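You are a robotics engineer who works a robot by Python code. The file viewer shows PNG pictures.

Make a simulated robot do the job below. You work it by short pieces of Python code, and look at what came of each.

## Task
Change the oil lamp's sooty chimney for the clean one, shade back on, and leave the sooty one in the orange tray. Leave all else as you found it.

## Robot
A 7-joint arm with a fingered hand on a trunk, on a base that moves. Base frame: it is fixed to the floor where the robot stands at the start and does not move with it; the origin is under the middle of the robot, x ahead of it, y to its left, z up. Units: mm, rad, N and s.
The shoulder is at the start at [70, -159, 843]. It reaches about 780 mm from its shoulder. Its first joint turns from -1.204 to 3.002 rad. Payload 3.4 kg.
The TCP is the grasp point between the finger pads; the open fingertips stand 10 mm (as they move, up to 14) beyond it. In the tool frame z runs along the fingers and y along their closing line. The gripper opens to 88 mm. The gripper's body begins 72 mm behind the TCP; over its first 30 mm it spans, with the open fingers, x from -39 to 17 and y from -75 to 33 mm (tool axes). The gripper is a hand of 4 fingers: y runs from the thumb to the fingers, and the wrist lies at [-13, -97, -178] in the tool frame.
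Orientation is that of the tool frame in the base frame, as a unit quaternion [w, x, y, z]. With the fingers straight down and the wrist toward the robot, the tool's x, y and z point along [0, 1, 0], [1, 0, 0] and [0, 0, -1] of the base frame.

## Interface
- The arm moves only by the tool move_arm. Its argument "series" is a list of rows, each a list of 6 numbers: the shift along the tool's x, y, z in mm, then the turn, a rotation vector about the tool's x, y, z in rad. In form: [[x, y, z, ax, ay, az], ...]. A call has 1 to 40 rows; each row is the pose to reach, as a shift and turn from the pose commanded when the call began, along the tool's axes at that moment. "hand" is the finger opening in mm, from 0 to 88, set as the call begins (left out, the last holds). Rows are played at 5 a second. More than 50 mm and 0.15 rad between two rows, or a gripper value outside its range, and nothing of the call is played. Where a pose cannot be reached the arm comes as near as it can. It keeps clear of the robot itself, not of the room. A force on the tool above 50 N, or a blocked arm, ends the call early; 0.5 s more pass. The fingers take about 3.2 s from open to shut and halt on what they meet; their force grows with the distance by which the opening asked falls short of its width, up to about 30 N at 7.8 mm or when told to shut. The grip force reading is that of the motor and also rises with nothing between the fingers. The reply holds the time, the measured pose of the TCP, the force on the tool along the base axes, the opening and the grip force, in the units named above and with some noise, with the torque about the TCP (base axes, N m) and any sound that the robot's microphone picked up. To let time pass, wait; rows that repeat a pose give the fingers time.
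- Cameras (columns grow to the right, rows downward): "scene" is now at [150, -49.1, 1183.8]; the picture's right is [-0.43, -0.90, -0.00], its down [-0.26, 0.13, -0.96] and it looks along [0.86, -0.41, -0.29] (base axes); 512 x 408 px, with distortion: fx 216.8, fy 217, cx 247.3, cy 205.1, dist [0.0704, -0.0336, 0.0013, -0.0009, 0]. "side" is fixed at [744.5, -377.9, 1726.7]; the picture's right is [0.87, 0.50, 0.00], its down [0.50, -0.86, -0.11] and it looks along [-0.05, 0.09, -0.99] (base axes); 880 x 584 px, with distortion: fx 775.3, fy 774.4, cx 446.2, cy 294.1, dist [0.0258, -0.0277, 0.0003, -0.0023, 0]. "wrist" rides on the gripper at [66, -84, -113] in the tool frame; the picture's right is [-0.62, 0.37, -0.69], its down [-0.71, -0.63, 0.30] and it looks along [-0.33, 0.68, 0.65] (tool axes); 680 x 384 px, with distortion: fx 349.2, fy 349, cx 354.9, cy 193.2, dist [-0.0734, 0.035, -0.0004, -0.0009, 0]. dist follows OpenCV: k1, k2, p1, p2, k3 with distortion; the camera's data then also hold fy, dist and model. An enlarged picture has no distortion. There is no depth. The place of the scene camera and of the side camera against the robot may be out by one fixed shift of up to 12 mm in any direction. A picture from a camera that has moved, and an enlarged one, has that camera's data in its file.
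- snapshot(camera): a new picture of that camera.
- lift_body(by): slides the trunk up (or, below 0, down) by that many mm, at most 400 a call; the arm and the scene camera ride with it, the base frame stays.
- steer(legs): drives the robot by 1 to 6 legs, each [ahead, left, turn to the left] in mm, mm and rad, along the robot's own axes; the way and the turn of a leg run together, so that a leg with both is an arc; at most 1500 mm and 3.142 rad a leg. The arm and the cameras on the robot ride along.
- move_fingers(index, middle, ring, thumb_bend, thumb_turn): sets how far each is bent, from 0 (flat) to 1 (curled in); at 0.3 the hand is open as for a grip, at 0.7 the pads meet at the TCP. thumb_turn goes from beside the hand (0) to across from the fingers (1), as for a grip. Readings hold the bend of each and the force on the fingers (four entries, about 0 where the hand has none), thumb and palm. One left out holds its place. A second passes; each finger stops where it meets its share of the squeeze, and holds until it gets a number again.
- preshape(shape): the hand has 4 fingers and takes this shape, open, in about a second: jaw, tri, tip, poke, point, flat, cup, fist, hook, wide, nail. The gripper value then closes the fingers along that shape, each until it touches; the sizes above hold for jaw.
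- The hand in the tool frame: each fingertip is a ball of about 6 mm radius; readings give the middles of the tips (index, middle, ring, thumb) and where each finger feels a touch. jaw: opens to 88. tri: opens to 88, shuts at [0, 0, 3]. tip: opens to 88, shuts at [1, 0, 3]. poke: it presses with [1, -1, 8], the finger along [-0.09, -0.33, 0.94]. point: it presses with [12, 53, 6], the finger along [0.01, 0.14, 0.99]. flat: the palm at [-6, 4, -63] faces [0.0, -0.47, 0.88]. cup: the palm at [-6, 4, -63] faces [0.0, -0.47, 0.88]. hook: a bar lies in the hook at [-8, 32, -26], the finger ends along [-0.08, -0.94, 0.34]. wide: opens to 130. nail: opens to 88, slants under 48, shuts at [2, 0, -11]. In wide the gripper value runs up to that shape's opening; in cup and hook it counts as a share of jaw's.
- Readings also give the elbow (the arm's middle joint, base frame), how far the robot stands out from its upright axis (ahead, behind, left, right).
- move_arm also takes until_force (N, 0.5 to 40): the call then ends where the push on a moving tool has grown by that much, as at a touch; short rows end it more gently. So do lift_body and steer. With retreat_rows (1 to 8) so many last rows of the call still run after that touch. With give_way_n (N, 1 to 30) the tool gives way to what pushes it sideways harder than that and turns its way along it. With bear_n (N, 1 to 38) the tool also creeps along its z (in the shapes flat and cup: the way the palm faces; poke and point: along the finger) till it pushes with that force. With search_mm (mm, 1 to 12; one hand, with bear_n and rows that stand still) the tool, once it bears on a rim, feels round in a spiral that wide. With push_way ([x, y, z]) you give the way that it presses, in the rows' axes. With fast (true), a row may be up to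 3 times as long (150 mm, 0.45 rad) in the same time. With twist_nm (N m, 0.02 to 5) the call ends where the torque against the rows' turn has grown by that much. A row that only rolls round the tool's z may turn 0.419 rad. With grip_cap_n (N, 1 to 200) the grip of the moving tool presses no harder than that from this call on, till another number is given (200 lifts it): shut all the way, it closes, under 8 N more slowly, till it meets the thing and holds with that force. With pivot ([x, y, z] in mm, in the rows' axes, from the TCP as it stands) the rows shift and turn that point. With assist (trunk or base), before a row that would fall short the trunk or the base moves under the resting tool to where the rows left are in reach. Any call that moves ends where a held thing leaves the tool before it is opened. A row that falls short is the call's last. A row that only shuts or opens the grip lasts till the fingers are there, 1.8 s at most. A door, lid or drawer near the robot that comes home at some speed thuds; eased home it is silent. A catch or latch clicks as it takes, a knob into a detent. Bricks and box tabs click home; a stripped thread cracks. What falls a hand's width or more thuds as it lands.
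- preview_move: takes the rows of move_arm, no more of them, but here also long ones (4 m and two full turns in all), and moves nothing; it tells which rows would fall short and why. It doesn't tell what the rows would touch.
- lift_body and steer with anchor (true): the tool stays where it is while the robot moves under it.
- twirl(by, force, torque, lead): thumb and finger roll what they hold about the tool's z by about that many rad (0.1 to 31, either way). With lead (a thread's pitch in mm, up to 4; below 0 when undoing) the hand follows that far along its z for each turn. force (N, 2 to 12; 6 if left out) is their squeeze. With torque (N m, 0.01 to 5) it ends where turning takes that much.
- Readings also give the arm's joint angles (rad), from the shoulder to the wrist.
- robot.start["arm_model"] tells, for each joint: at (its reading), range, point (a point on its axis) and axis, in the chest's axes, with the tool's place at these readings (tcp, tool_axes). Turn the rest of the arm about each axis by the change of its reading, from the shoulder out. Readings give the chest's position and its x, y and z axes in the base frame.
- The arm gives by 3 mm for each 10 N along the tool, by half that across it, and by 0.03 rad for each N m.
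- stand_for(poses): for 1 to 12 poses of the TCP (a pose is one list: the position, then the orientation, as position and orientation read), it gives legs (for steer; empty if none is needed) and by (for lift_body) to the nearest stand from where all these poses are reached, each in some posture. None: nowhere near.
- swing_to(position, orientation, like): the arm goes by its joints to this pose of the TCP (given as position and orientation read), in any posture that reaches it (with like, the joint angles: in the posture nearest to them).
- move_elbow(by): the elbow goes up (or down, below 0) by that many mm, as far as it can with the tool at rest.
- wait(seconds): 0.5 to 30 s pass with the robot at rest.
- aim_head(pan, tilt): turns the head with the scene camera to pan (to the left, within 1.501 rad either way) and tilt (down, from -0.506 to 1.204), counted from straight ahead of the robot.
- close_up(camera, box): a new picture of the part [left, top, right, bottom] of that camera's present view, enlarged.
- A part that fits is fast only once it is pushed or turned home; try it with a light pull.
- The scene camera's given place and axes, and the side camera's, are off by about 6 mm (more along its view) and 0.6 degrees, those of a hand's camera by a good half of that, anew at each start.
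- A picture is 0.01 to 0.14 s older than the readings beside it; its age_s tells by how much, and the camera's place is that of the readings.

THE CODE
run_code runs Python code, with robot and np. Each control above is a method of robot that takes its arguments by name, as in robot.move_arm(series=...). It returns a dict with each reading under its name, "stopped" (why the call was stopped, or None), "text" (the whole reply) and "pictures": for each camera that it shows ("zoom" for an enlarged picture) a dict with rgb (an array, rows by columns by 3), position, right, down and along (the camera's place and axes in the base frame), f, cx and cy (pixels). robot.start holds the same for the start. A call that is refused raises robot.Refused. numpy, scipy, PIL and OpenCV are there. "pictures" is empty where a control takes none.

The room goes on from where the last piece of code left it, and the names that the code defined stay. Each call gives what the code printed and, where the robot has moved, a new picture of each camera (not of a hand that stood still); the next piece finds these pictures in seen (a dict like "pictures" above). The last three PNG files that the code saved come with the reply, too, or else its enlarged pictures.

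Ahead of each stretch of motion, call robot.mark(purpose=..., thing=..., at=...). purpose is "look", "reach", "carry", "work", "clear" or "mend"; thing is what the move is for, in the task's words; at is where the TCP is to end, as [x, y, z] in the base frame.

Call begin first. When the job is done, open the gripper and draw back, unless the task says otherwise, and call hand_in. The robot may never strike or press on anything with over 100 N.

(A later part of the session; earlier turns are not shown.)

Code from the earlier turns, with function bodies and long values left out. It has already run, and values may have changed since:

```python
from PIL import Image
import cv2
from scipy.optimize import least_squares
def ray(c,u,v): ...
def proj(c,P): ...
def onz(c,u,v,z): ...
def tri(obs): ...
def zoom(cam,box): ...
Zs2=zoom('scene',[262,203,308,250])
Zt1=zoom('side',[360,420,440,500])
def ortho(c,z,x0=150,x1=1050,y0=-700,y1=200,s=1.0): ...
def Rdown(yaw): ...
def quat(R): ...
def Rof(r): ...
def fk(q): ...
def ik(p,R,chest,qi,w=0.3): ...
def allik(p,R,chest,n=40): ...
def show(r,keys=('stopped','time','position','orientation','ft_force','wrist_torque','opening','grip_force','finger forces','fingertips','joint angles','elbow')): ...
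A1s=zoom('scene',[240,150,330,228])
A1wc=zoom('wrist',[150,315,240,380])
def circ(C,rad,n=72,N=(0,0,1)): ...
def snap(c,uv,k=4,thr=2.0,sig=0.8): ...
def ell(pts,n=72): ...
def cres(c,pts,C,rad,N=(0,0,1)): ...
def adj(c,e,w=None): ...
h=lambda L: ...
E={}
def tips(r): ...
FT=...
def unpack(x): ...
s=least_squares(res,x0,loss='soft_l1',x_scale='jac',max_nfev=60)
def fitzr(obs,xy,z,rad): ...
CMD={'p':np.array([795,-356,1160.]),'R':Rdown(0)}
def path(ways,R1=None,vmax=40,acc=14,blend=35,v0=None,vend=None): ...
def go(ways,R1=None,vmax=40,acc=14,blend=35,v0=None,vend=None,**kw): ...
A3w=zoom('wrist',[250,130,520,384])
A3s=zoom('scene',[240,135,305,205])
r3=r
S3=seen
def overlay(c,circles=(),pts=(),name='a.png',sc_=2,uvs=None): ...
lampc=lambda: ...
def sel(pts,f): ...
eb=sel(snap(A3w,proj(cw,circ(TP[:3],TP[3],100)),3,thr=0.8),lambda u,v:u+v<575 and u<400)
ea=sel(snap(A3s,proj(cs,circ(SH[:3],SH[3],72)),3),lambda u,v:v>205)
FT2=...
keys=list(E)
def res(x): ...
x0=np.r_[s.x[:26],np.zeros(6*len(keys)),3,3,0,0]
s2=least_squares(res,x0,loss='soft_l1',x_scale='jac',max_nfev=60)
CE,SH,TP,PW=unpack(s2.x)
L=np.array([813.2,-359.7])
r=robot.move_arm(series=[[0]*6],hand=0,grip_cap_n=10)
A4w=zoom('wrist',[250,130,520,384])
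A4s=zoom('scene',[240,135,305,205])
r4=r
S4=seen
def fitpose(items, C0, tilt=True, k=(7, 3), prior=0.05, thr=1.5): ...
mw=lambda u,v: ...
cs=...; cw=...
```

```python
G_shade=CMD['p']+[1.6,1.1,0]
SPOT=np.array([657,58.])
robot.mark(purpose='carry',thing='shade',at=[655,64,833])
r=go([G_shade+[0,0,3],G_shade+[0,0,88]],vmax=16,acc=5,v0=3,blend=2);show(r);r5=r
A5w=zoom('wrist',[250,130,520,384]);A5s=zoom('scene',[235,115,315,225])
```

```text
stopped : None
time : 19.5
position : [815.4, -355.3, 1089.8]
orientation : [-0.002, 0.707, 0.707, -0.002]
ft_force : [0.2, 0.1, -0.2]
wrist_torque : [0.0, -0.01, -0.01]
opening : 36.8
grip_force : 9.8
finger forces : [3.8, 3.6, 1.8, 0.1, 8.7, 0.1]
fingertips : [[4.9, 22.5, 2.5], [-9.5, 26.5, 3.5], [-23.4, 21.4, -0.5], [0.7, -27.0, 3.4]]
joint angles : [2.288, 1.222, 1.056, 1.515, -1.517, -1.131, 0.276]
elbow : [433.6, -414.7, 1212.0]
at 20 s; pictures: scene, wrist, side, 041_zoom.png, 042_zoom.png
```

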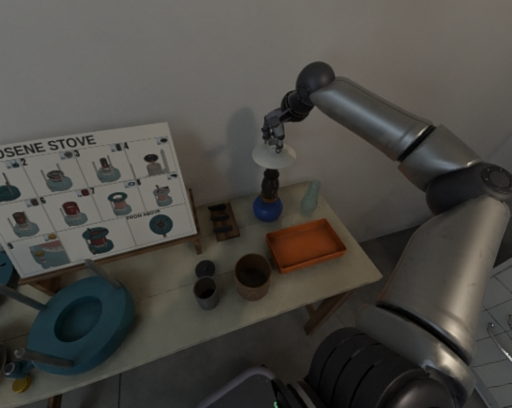

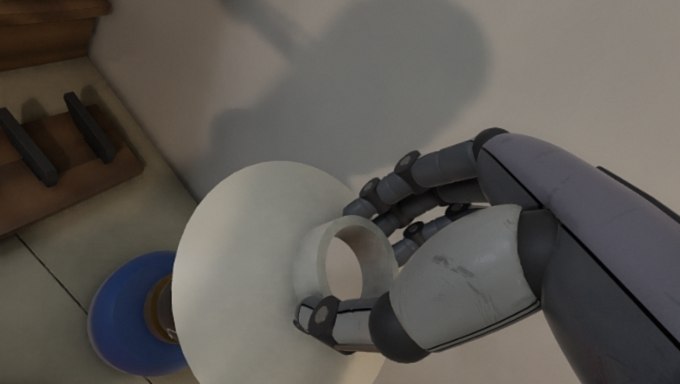

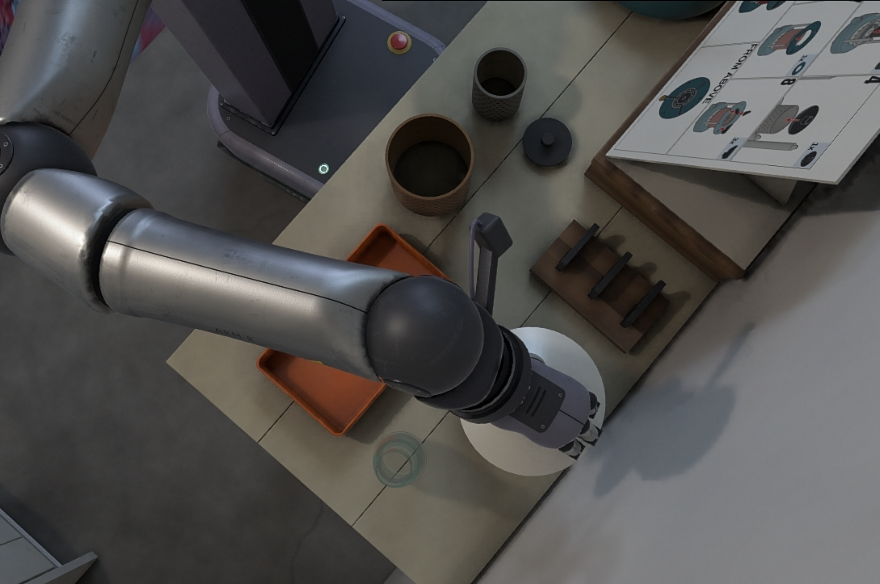

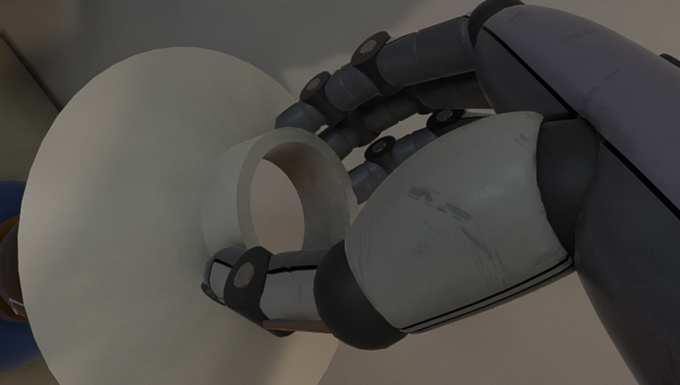

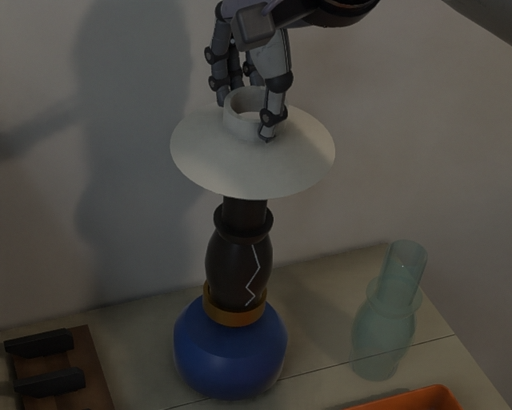

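```python
Zp=adj(zoom('scene',[10,230,260,390]),CE['s'])
im=ortho(Zp,800,x0=480,x1=860,y0=-250,y1=350,s=1.6)
cv2.circle(im,(int((350-SPOT[1])*1.6),int((860-SPOT[0])*1.6)),int(63.3*1.6),(255,0,0),1);Image.fromarray(im).save('a.png')
cw=adj(A5w,CE['w']);cs=adj(A5s,CE['s']);ct=adj(seen['side'],CE['t'])
x=fitpose([(cw,0,SH[3],mw),(cs,0,SH[3],lambda u,v:v>115),(ct,0,SH[3],lambda u,v:(v>440 and u<560) or (v<385 and u>530))],np.array(r5['position'])+Rof(r5)@[-6.4,-1.6,33]);OFF=Rof(r5).T@(x[0][:3]-r5['position']);print(x,OFF)
Rp=Rdown(0.35);pl=np.r_[SPOT,801]-Rp@OFF;print(pl)
ways=[[690,-170,1060],[pl[0],pl[1],990],pl+[0,0,9]]
rows=path(ways,Rp,vmax=42,blend=[120,65],vend=6)[0];print(len(rows),robot.preview_move(series=rows)['text'])
```

```text
(array([ 813.176, -362.119, 1057.945,   -0.012,    0.013]), np.float64(0.1446690681196217), [31, 81, 54]) [-6.819 -2.043 31.868]
[656.581  65.106 832.868]
20 every row is in reach
fingertips at the last pose, as now bent (base frame): [[676.0, 78.0, 839.0], [684.0, 65.0, 839.0], [685.0, 51.0, 842.0], [631.0, 57.0, 839.0]]
at 20 s; pictures: scene, wrist, side, a.png
```

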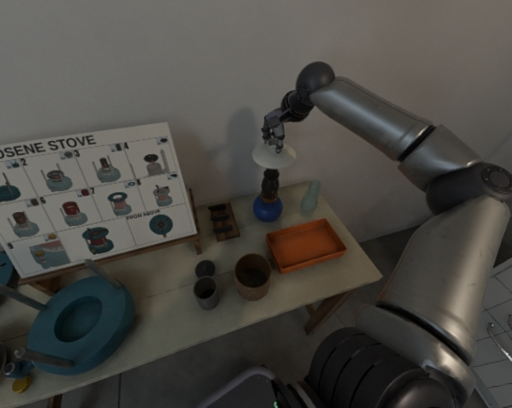

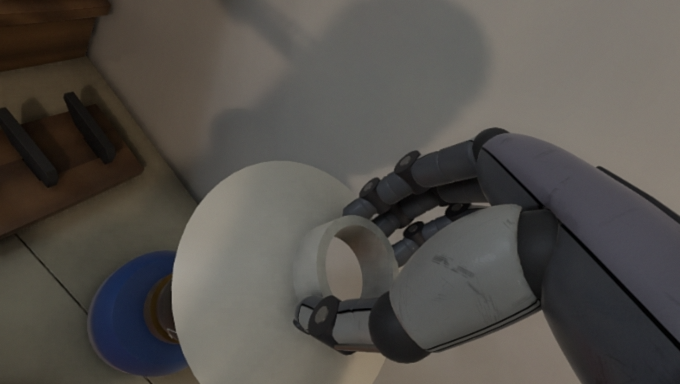

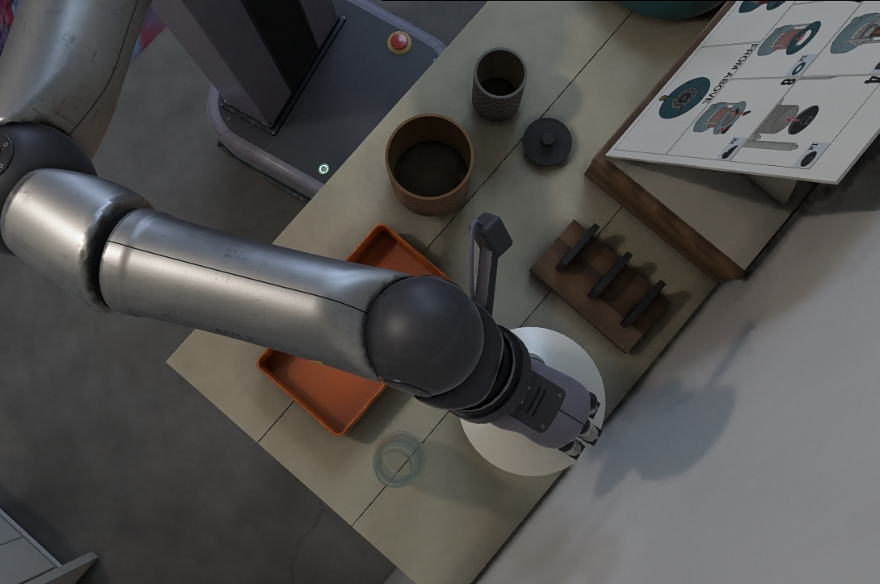

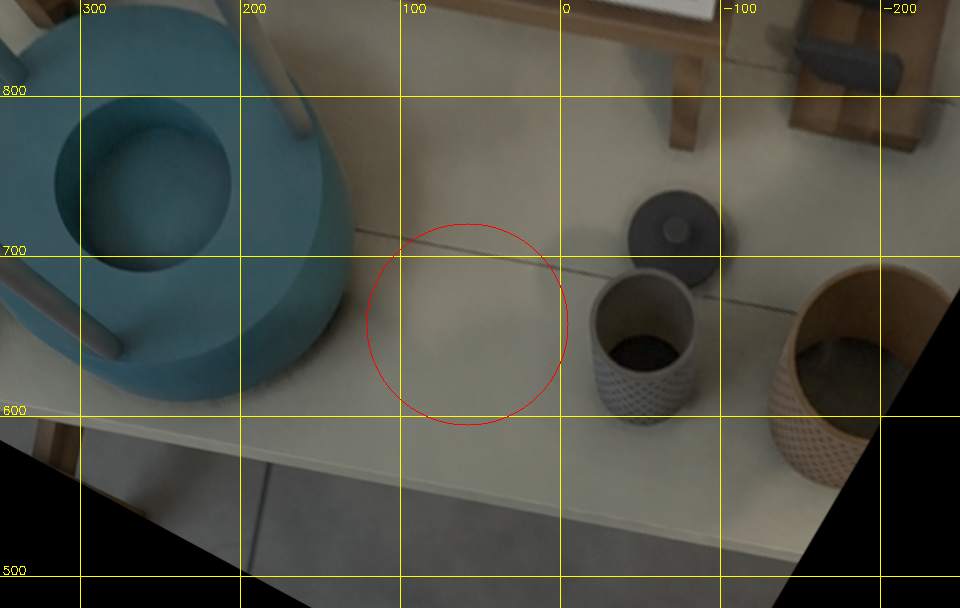

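```python
SPOT=np.array([655,54.]);pl=np.r_[SPOT,801]-Rp@OFF
robot.mark(purpose='carry',thing='shade',at=[float(v) for v in pl])
r=go([[695,-180,1088],[pl[0],pl[1],1000],pl+[0,0,9]],Rp,vmax=42,blend=[120,70],vend=6);show(r)
if not r['stopped']:
    r=go([pl+[0,0,-6]],vmax=2,until_force=2.5);print(r['text'])
r6=r
A6w=zoom('wrist',[250,130,520,384]);A6s=zoom('scene',[110,250,230,350])
```

```text
stopped : None
time : 23.9
position : [654.4, 61.4, 840.5]
orientation : [-0.002, 0.572, 0.82, -0.002]
ft_force : [-0.9, -0.1, -0.5]
wrist_torque : [0.02, 0.01, 0.01]
opening : 37.2
grip_force : 9.6
finger forces : [4.3, 3.4, 1.7, 0.1, 8.7, 0.0]
fingertips : [[4.9, 22.5, 2.5], [-9.0, 27.6, 3.0], [-23.4, 21.4, -0.5], [0.2, -27.2, 3.4]]
joint angles : [1.794, 0.318, 0.929, 2.171, -2.473, -1.059, 1.89]
elbow : [603.3, -220.6, 1183.9]
time: 25.6
position: [653.3, 62.3, 836.5]
orientation: [-0.002, 0.572, 0.82, -0.002]
ft_force: [-0.5, 0.3, 0.1]
wrist_torque: [0.01, -0.02, 0.01]
opening: 37.0
grip_force: 10.3
shape: jaw
bend: [0.54, 0.51, 0.56, 0.53, 1.0]
finger forces: [4.3, 3.7, 2.0, 0.1, 8.8, 0.0]
fingertips: [[4.9, 22.5, 2.5], [-9.5, 25.2, 2.8], [-23.4, 21.4, -0.5], [1.0, -26.0, 3.1]]
touch: [[2.9, 20.2, 3.2], [-9.9, 23.5, 3.3], [-21.0, 17.5, -0.1], [-0.7, -23.4, 3.2]]
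joint angles: [1.782, 0.312, 0.923, 2.166, -2.485, -1.061, 1.897]
elbow: [605.5, -223.9, 1181.7]
joints allow a turn about the tool's z of: [1.745, -2.618]
trunk travel left (down, up): [-765.0, 75.0]
robot x, y, heading: [264.8, 1.6, 0.006]
stands out: [449.0, 236.0, 225.0, 293.0]
chest position: [264.5, -0.3, 1141.6]
chest axes: [[1.0, 0.0037, -0.0006], [-0.0037, 1.0, 0.0007], [0.0006, -0.0007, 1.0]]
head pan, tilt: [-0.499, 0.852]
stopped in row 6: the force on the tool changed by as much as was asked; the commanded pose now lies on the row's line, as far along as the tool got
at 26 s; pictures: scene, wrist, side, 049_zoom.png, 050_zoom.png
```

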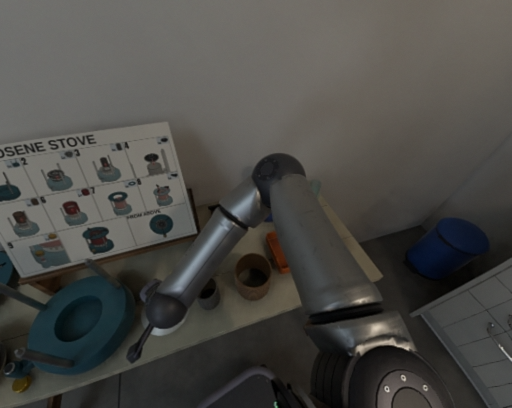

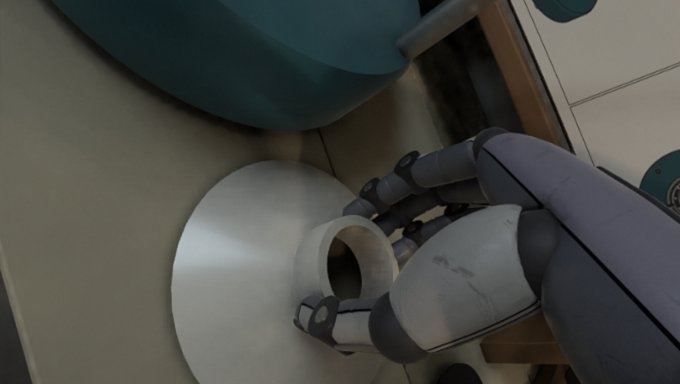

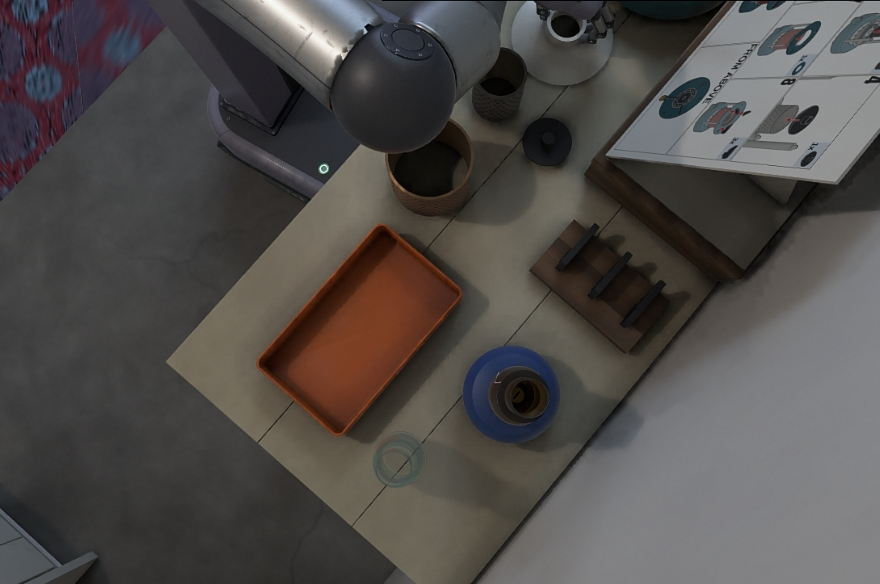

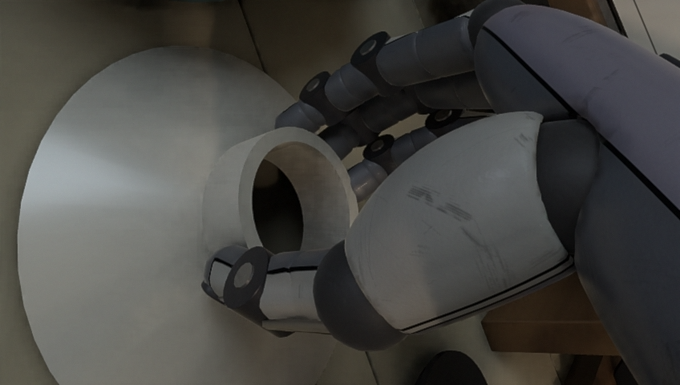

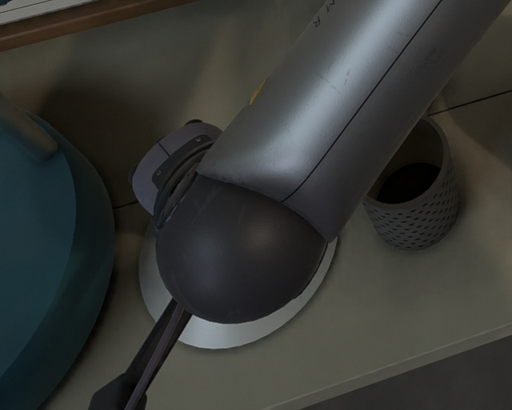

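```python
P_shade=CMD['p'].copy()
T6=zoom('side',[455,340,570,450]);T6c=zoom('side',[360,420,440,500])
c=adj(T6,CE['t'])
x=fitpose([(c,0,16,None)],[*L,1037.3],tilt=False,thr=0.8);print(x)
overlay(c,[([*L,1037.3],16),([*L,1035],18),([*L,988],25)],name='a.png',sc_=1)
cs2=adj(Zs2,CE['s'],PW['s0']);ct1=adj(Zt1,CE['t']);cwc=adj(A1wc,CE['w'],PW['w1']);cs1=adj(A1s,CE['s'],PW['s1'])
CL=tri([(cs2,267,52),(ct1,394,355),(cs1,419,178),(cwc,436,202)]);print(CL);CL=CL[0];print(onz(ct1,394,355,950))
overlay(adj(T6c,CE['t']),[(CL,16),(CL,18),([*CL[:2],850],30)],name='b.png',sc_=1)
```

```text
(array([ 811.737, -360.23 , 1051.78 ,   -0.   ,   -0.   ]), np.float64(0.21109621310080395), [66])
(array([ 739.11 , -484.304,  950.349]), [1.3258048472674686, 1.0383403085759166, 2.305494356556215, 0.6501354805494942])
[ 740.125 -484.572  950.   ]
at 26 s; pictures: a.png, b.png
```

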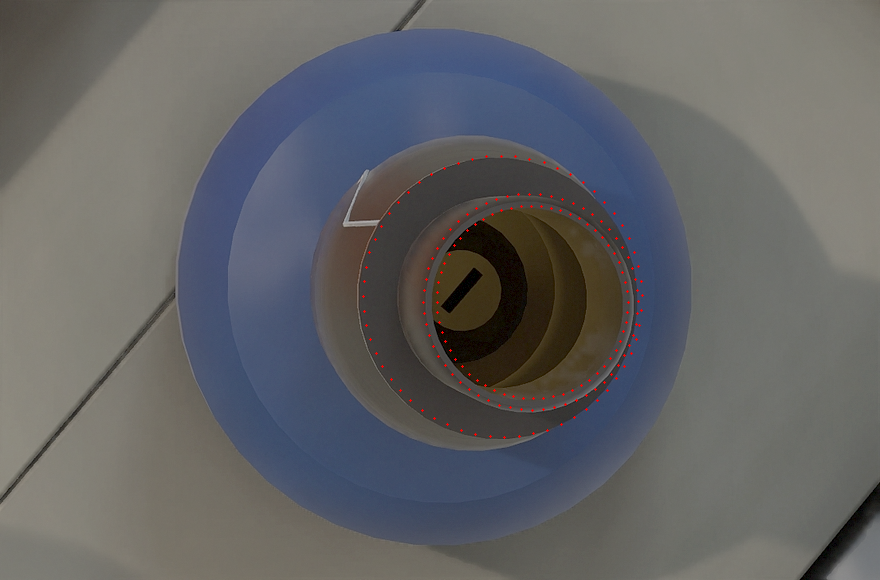

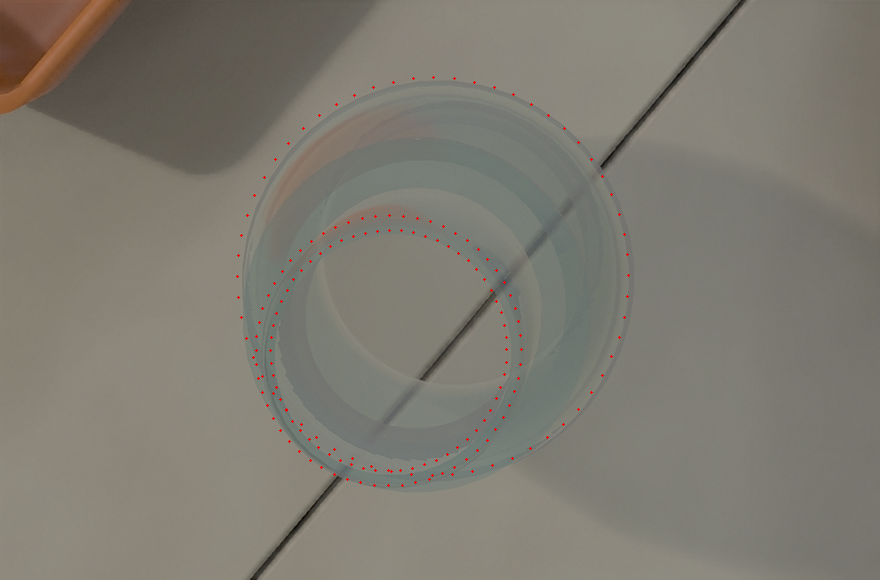

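```python
robot.mark(purpose='clear',thing='shade',at=[float(v) for v in P_shade])
r=robot.move_arm(series=[[0]*6],hand=62);show(r,('stopped','position','ft_force','opening','finger forces'))
r7=r;A7w=zoom('wrist',[250,130,520,384])
g=np.array([812.5+1.5,-360+4.7,1018])
robot.mark(purpose='reach',thing='sooty chimney',at=[float(v) for v in g])
ways=[[P_shade[0],P_shade[1],985],[700,-180,1075],[g[0],g[1],1092],g]
rows=path(ways,Rdown(0),vmax=45,blend=[80,110,40],vend=6)[0];pv=robot.preview_move(series=rows)['text'];print(len(rows),pv)
if r['opening']>55 and pv.startswith('every'):
    r=go(ways,Rdown(0),vmax=45,blend=[80,110,40],vend=6);show(r)
r8=r;A8w=zoom('wrist',[100,130,470,384]);A8s=zoom('scene',[235,130,315,225])
```

```text
stopped : None
position : [653.2, 62.3, 836.5]
ft_force : [-0.8, 0.4, 0.0]
opening : 63.7
finger forces : [0.0, 0.0, 0.0, 0.1, 0.0, 0.0]
20 every row is in reach
fingertips at the last pose, as now bent (base frame): [[849.0, -352.0, 1016.0], [850.0, -366.0, 1015.0], [850.0, -380.0, 1019.0], [775.0, -357.0, 1015.0]]
stopped : None
time : 31.2
position : [812.5, -357.1, 1018.2]
orientation : [0.0, 0.707, 0.707, 0.003]
ft_force : [-0.3, -0.3, 0.3]
wrist_torque : [0.0, 0.0, -0.03]
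opening : 63.7
grip_force : 0.1
finger forces : [0.0, 0.0, 0.0, 0.0, 0.0, 0.0]
fingertips : [[4.7, 35.7, 4.2], [-9.2, 36.8, 3.9], [-22.7, 38.2, 0.7], [-0.6, -37.5, 3.4]]
joint angles : [2.248, 1.279, 0.916, 1.607, -1.59, -0.942, 0.339]
elbow : [428.4, -417.7, 1196.3]
at 31 s; pictures: scene, wrist, side, 055_zoom.png, 058_zoom.png, 059_zoom.png
```

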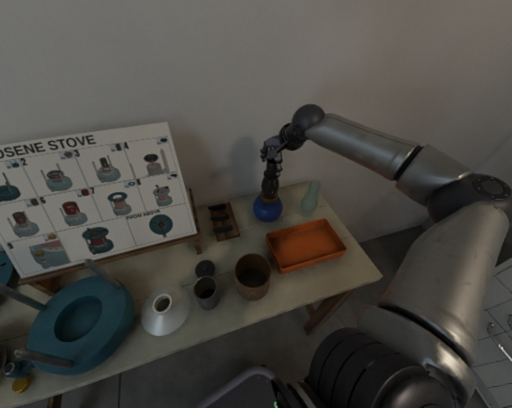

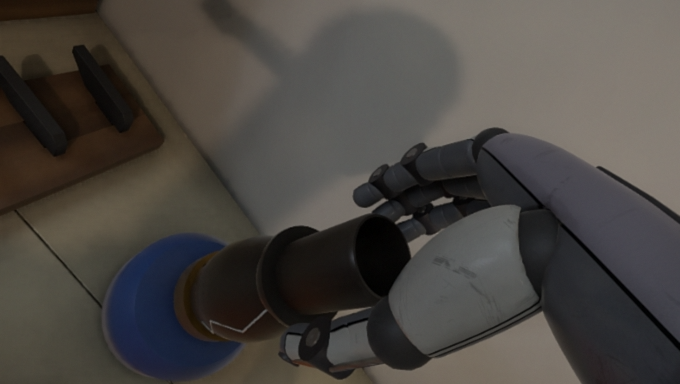

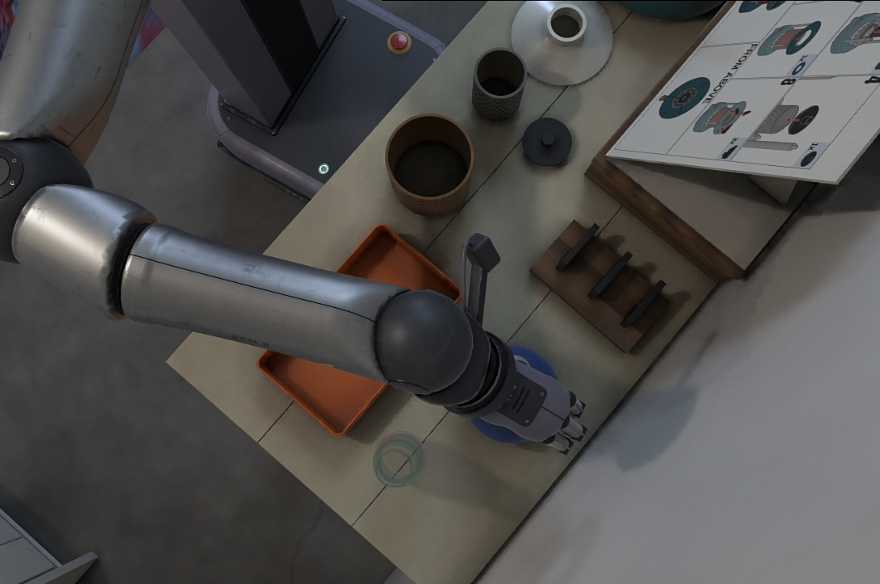

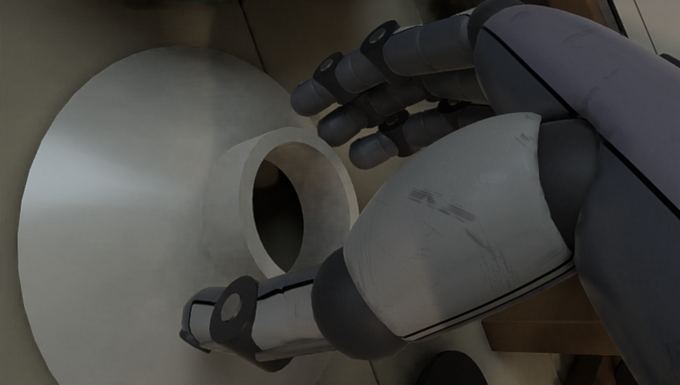

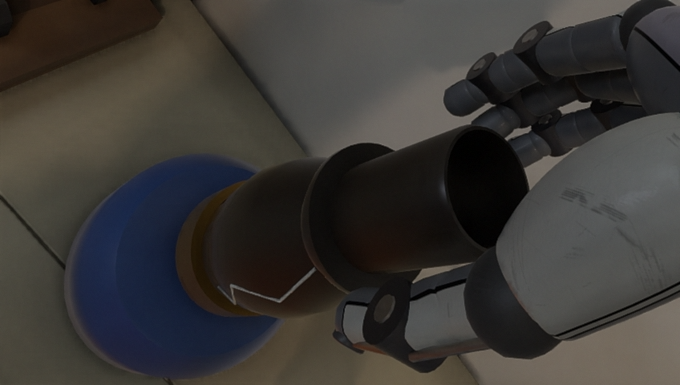

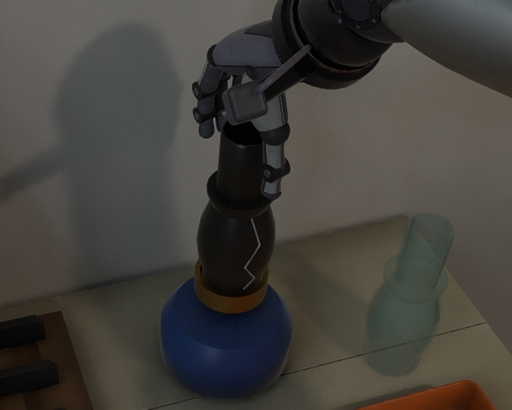

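```python
CMD['p']=np.array(r8['position'],float);CMD['R']=Rof(r8)
cw=adj(A8w,CE['w']);cs=adj(A8s,CE['s'])
x=fitpose([(cw,0,16,lambda u,v:v<185 or u<480)],[812.5,-360,1037.3],tilt=False,thr=0.8);print(x,Rof(r8).T@(x[0][:3]-r8['position']))
def chim(top,N=(0,0,1)):
    top=np.array(top,float);N=np.array(N,float)
    return [(top,16,N),(top-49*N,25.2,N),(top-100*N,29.8,N),(top-148*N,23,N)]
gal=lambda:[([*L,900.7],29),([*L,900.7],25),([*L,883.3],29)]
overlay(cw,chim([812.5,-360,1037.3])[:3]+gal(),name='a.png');overlay(cs,chim([812.5,-360,1037.3])[:3]+gal(),name='b.png')
```

```text
(array([ 810.539, -358.545, 1041.162,    0.   ,    0.   ]), np.float64(0.10796392620051194), [70]) [ -1.348  -1.864 -22.976]
at 31 s; pictures: a.png, b.png
```

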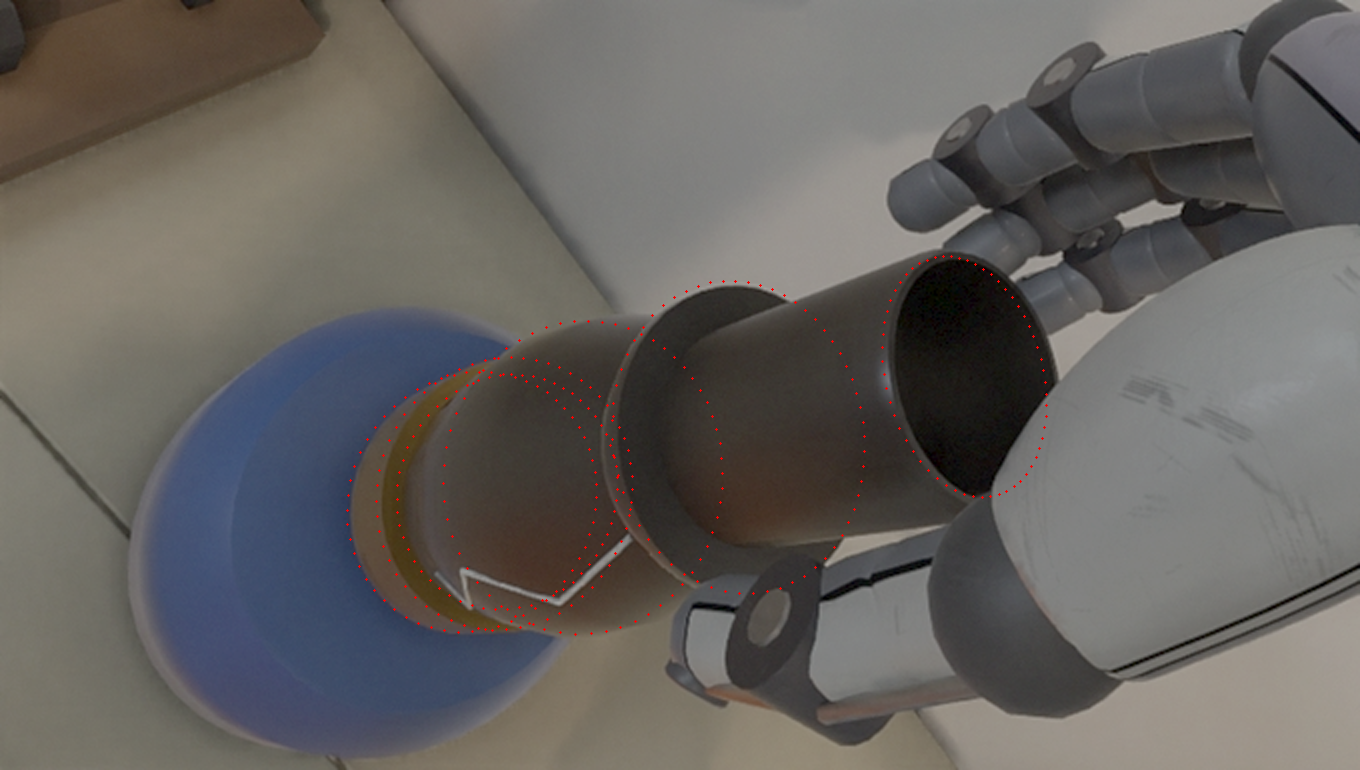

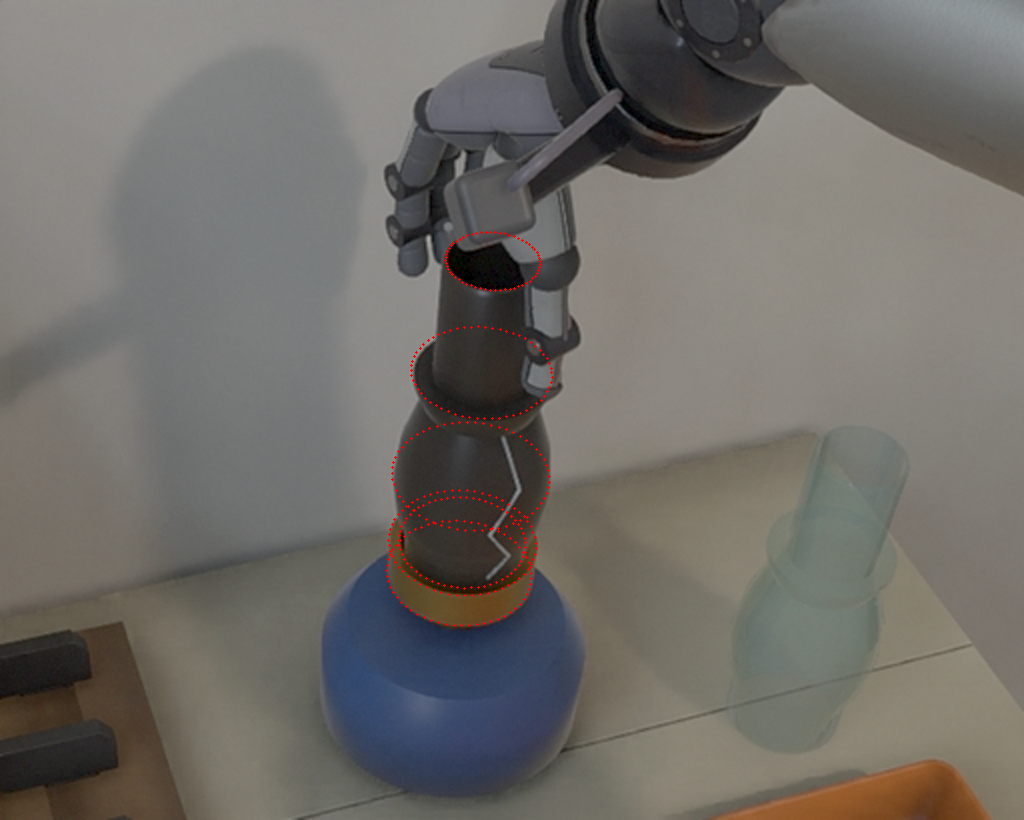

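```python
r=go([CMD['p']+[1.2,1.2,0]],hand=46)
r=robot.move_arm(series=[[0]*6],hand=0,grip_cap_n=8);print(r['text']);r9=r
A9w=zoom('wrist',[100,130,470,384])
G_ch=CMD['p'].copy()
TRAY=np.array([628,-370.])
robot.mark(purpose='carry',thing='sooty chimney',at=[629,-365,935])
if r['grip_force']>5:
    r=go([G_ch+[0,0,20]],vmax=5,v0=2,until_force=4);print(r['text'])
r10=r;A10w=zoom('wrist',[100,130,470,384]);A10s=zoom('scene',[235,130,315,225])
```

```text
time: 34.0
position: [813.8, -356.1, 1017.3]
orientation: [0.0, 0.707, 0.707, 0.003]
ft_force: [0.2, 0.1, 0.8]
mean force: [0.08, 0.26, 0.14]
wrist_torque: [0.01, -0.01, 0.0]
opening: 24.4
grip_force: 5.8
shape: jaw
bend: [0.63, 0.59, 0.65, 0.55, 1.0]
finger forces: [3.0, 1.9, 1.1, 0.0, 5.1, 0.1]
fingertips: [[4.9, 13.5, 4.2], [-10.2, 17.9, 2.8], [-23.9, 12.1, -0.2], [0.2, -23.1, 4.0]]
touch: [[2.4, 10.0, 3.8], [-10.3, 13.6, 3.4], [-19.8, 9.2, 0.5], [-2.3, -19.7, 3.3]]
joint angles: [2.246, 1.272, 0.915, 1.607, -1.59, -0.939, 0.346]
elbow: [426.3, -417.4, 1196.3]
joints allow a turn about the tool's z of: [2.443, -1.571]
trunk travel left (down, up): [-765.0, 75.0]
robot x, y, heading: [264.8, 1.6, 0.006]
stands out: [599.0, 236.0, 225.0, 485.0]
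chest position: [263.8, -2.3, 1142.2]
chest axes: [[1.0, 0.0037, -0.0005], [-0.0037, 1.0, 0.0018], [0.0005, -0.0018, 1.0]]
head pan, tilt: [-0.499, 0.852]
time: 36.0
position: [814.7, -355.7, 1038.1]
orientation: [0.0, 0.707, 0.707, 0.003]
ft_force: [-0.2, 0.3, -0.3]
wrist_torque: [0.01, -0.04, -0.02]
opening: 22.8
grip_force: 7.9
shape: jaw
bend: [0.63, 0.59, 0.65, 0.55, 1.0]
finger forces: [3.8, 2.7, 1.6, 0.0, 7.3, 0.0]
fingertips: [[4.5, 13.4, 4.0], [-10.2, 17.9, 2.8], [-23.9, 12.1, -0.2], [0.2, -23.1, 4.0]]
touch: [[3.3, 10.2, 3.6], [-10.6, 13.9, 3.3], [-19.7, 10.1, -0.4], [-2.3, -19.9, 2.8]]
joint angles: [2.279, 1.258, 0.929, 1.587, -1.56, -0.986, 0.325]
elbow: [427.2, -417.0, 1199.8]
joints allow a turn about the tool's z of: [2.443, -1.396]
trunk travel left (down, up): [-765.0, 75.0]
robot x, y, heading: [264.8, 1.6, 0.006]
stands out: [600.0, 236.0, 224.0, 483.0]
chest position: [263.8, -2.4, 1142.2]
chest axes: [[1.0, 0.0037, -0.0005], [-0.0037, 1.0, 0.0018], [0.0005, -0.0018, 1.0]]
head pan, tilt: [-0.499, 0.852]
at 36 s; pictures: scene, wrist, side, 063_zoom.png, 065_zoom.png, 066_zoom.png
```

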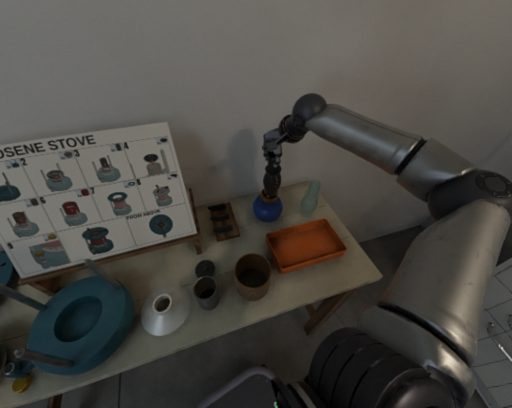

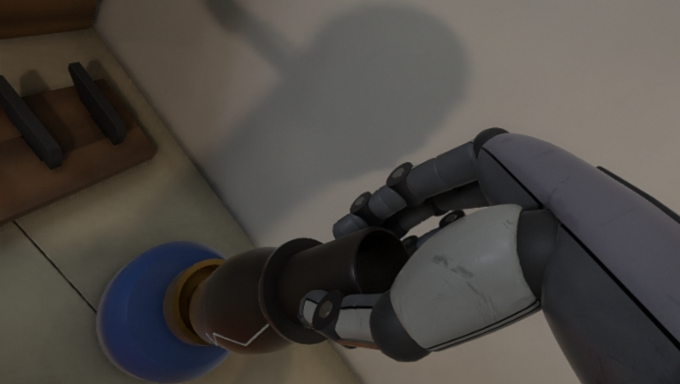

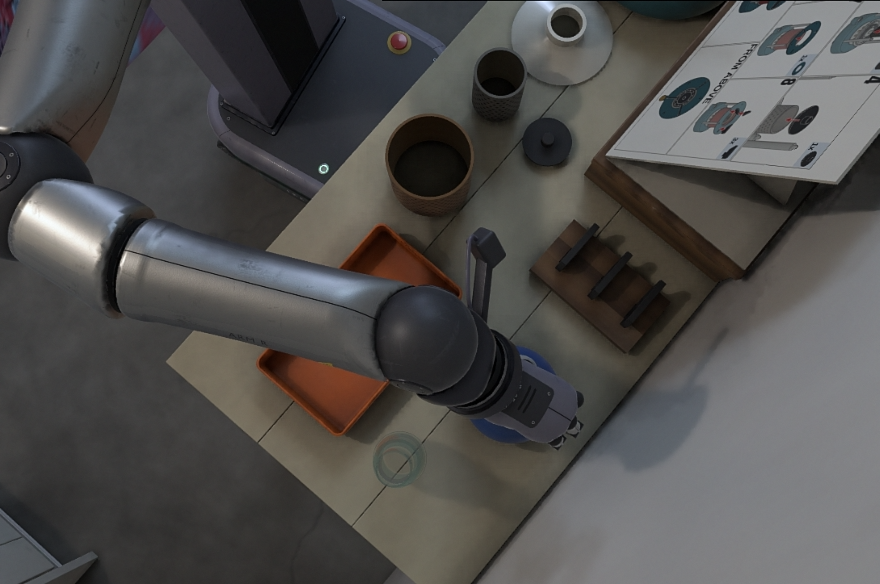

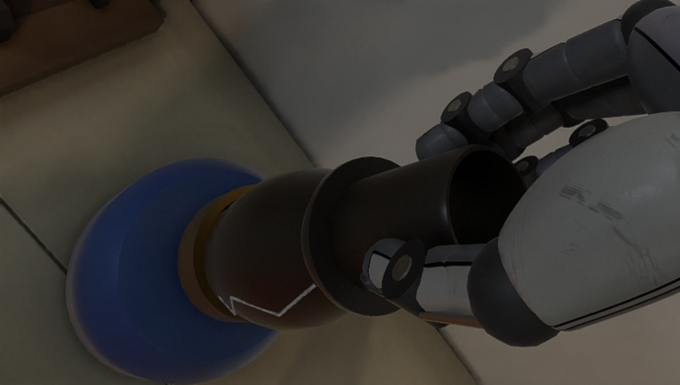

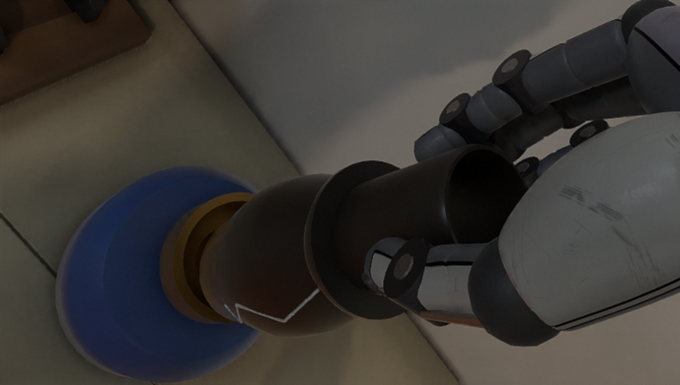

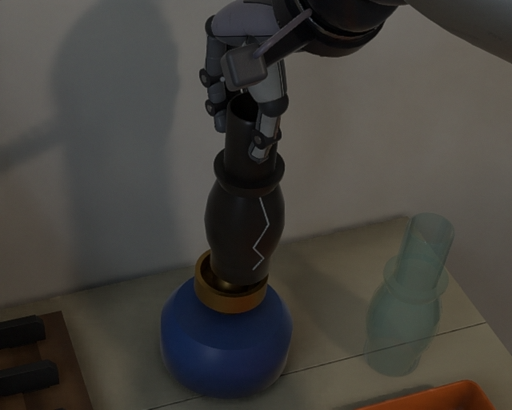

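```python
A10s2=zoom('scene',[250,145,295,210]);A10w2=zoom('wrist',[150,220,420,370])
cw=adj(A10w2,CE['w']);cs=adj(A10s2,CE['s'])
top0=np.array(r10['position'])+Rof(r10)@[-7.5,-3.5,-19.8]
overlay(cw,chim(top0)+gal()[:2],name='a.png');overlay(cs,chim(top0)+gal()[:2],name='b.png')
```

```text
at 36 s; pictures: a.png, b.png
```

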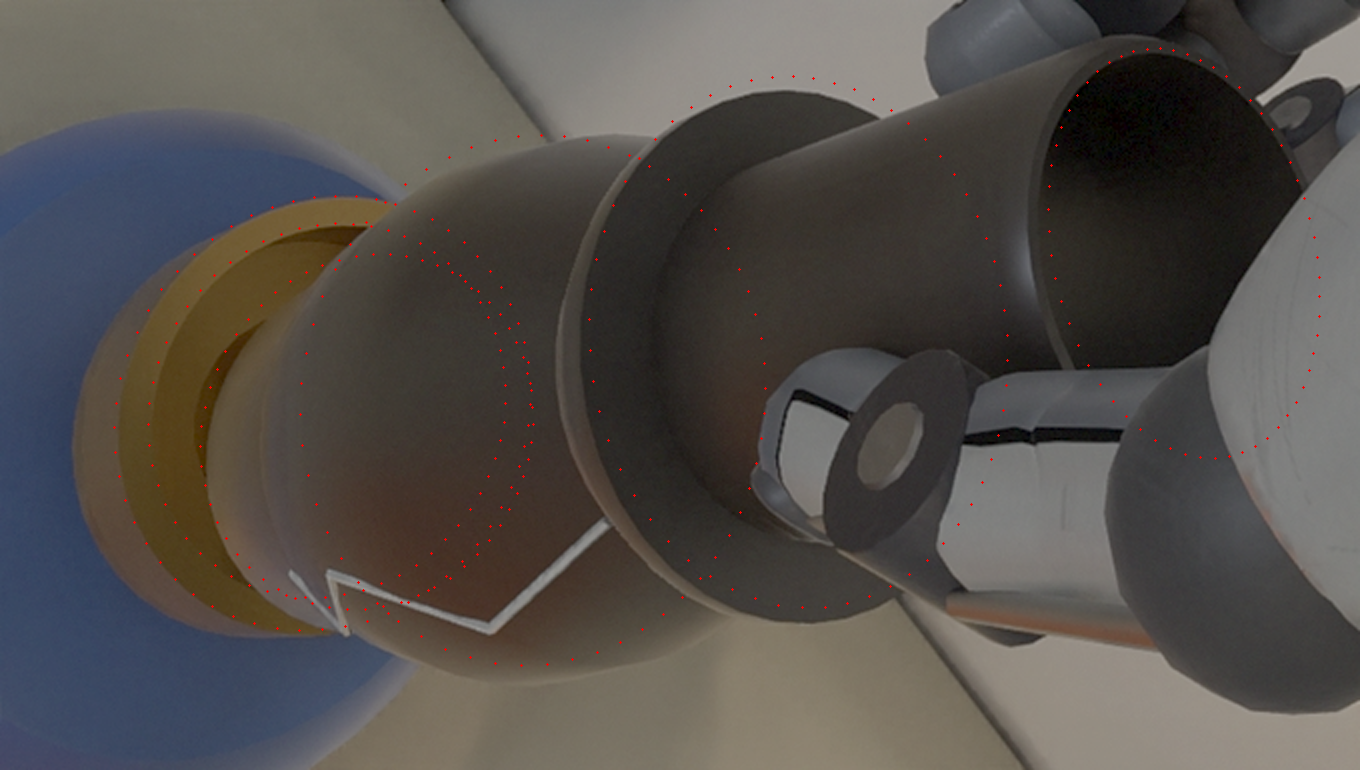

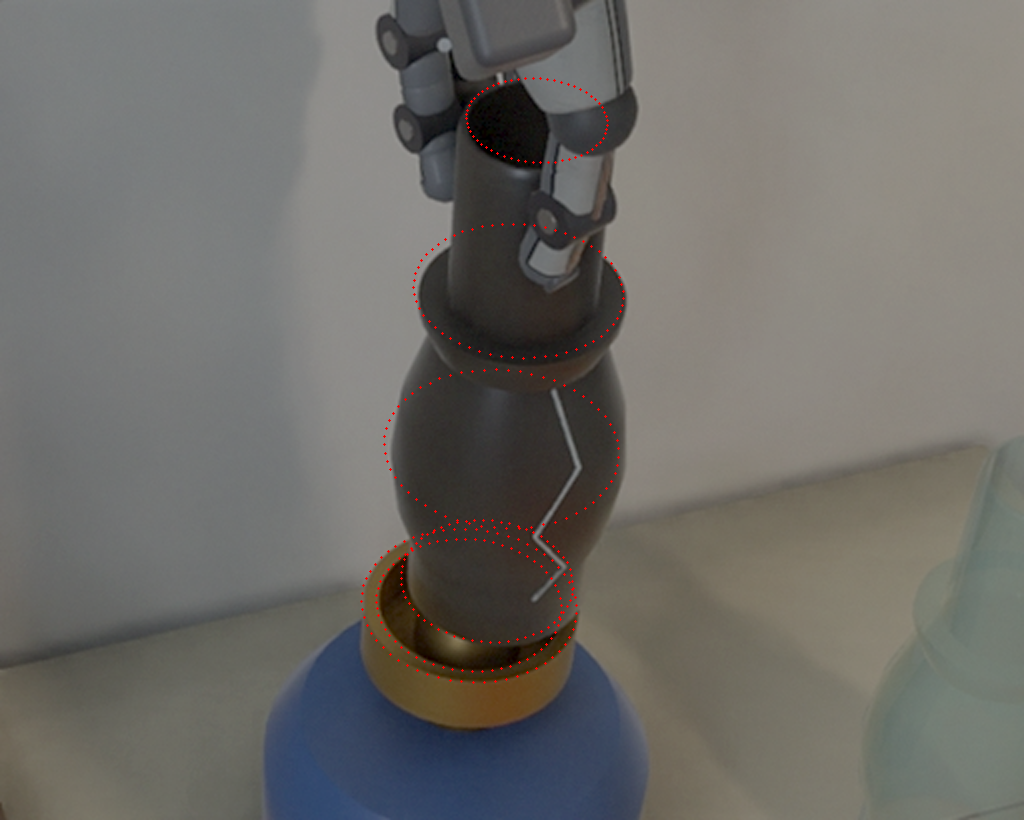

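```python
xs=fitpose([(cw,0,16,lambda u,v:v<90 or (u<540 and v<180)),(cw,-49,25.2,lambda u,v:u<435),(cs,-49,25.2,lambda u,v:v>135),(cs,-148,23,lambda u,v:v>295)],top0,thr=0.8);print(xs)
xs=xs[0];foot=xs[:3]-150*np.array([xs[3],xs[4],1]);FO=Rof(r10).T@(foot-r10['position']);print(FO,Rof(r10).T@(xs[:3]-r10['position']))
TRAY=np.array([628,-372.]);Rt=Rdown(-0.15)
pl=np.r_[TRAY,804]-Rt@FO
robot.mark(purpose='carry',thing='sooty chimney',at=[float(v) for v in pl])
ways=[CMD['p']+[1,2,50],[pl[0],pl[1],1075],pl+[0,0,10]]
rows=path(ways,Rt,vmax=36,acc=10,blend=[24,80],vend=6)[0];pv=robot.preview_move(series=rows)['text'];print(len(rows),pv)
if pv.startswith('every') and abs(FO[2]-130)<4:
    r=go(ways,Rt,vmax=36,acc=10,blend=[24,80],vend=6);show(r)
    if not r['stopped']:
        r=go([pl+[0,0,-8]],vmax=2,until_force=2);print(r['text'])
r11=r;A11w=zoom('wrist',[150,220,420,370]);A11s=zoom('scene',[255,175,355,285])
```

```text
(array([ 810.034, -362.925, 1057.683,    0.008,    0.012]), np.float64(0.1277259622532645), [61, 71, 59, 50])
[ -9.572  -6.417 130.351] [ -7.142  -4.583 -19.634]
14 every row is in reach
fingertips at the last pose, as now bent (base frame): [[650.0, -360.0, 940.0], [653.0, -376.0, 941.0], [645.0, -388.0, 944.0], [613.0, -360.0, 941.0]]
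stopped : None
time : 39.9
position : [636.1, -364.1, 944.6]
orientation : [0.002, 0.758, 0.653, -0.001]
ft_force : [0.4, 0.8, -0.8]
wrist_torque : [0.02, 0.02, 0.0]
opening : 23.5
grip_force : 8.0
finger forces : [4.6, 3.0, 1.0, 0.0, 7.4, 0.0]
fingertips : [[6.1, 12.0, 3.6], [-8.9, 18.4, 2.6], [-23.9, 12.1, -0.2], [0.6, -24.0, 1.0]]
joint angles : [2.382, 2.115, 0.918, 2.295, -2.082, -1.292, 0.422]
elbow : [263.1, -410.5, 1039.7]
time: 41.8
position: [637.7, -363.5, 935.7]
orientation: [0.001, 0.758, 0.653, -0.001]
ft_force: [-0.3, 1.0, 0.0]
wrist_torque: [0.0, -0.01, 0.01]
opening: 23.1
grip_force: 7.8
shape: jaw
bend: [0.64, 0.6, 0.65, 0.55, 1.0]
finger forces: [4.1, 3.4, 1.7, 0.0, 7.9, 0.1]
fingertips: [[5.8, 11.3, 4.6], [-8.9, 17.7, 2.6], [-23.9, 12.1, -0.2], [-0.5, -23.8, 3.2]]
touch: [[4.2, 8.8, 3.9], [-8.9, 13.7, 3.3], [-19.5, 9.8, -0.2], [-1.9, -20.1, 2.1]]
joint angles: [2.374, 2.114, 0.897, 2.288, -2.1, -1.265, 0.428]
elbow: [261.6, -408.2, 1037.9]
joints allow a turn about the tool's z of: [4.189, -3.491]
trunk travel left (down, up): [-766.0, 74.0]
robot x, y, heading: [264.8, 1.6, 0.006]
stands out: [421.0, 236.0, 224.0, 479.0]
chest position: [262.7, -1.4, 1142.3]
chest axes: [[1.0, 0.0037, 0.0003], [-0.0037, 1.0, 0.0018], [-0.0002, -0.0018, 1.0]]
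head pan, tilt: [-0.499, 0.852]
stopped in row 7: the force on the tool changed by as much as was asked; the commanded pose now lies on the row's line, as far along as the tool got
at 42 s; pictures: scene, wrist, side, 073_zoom.png, 074_zoom.png
```

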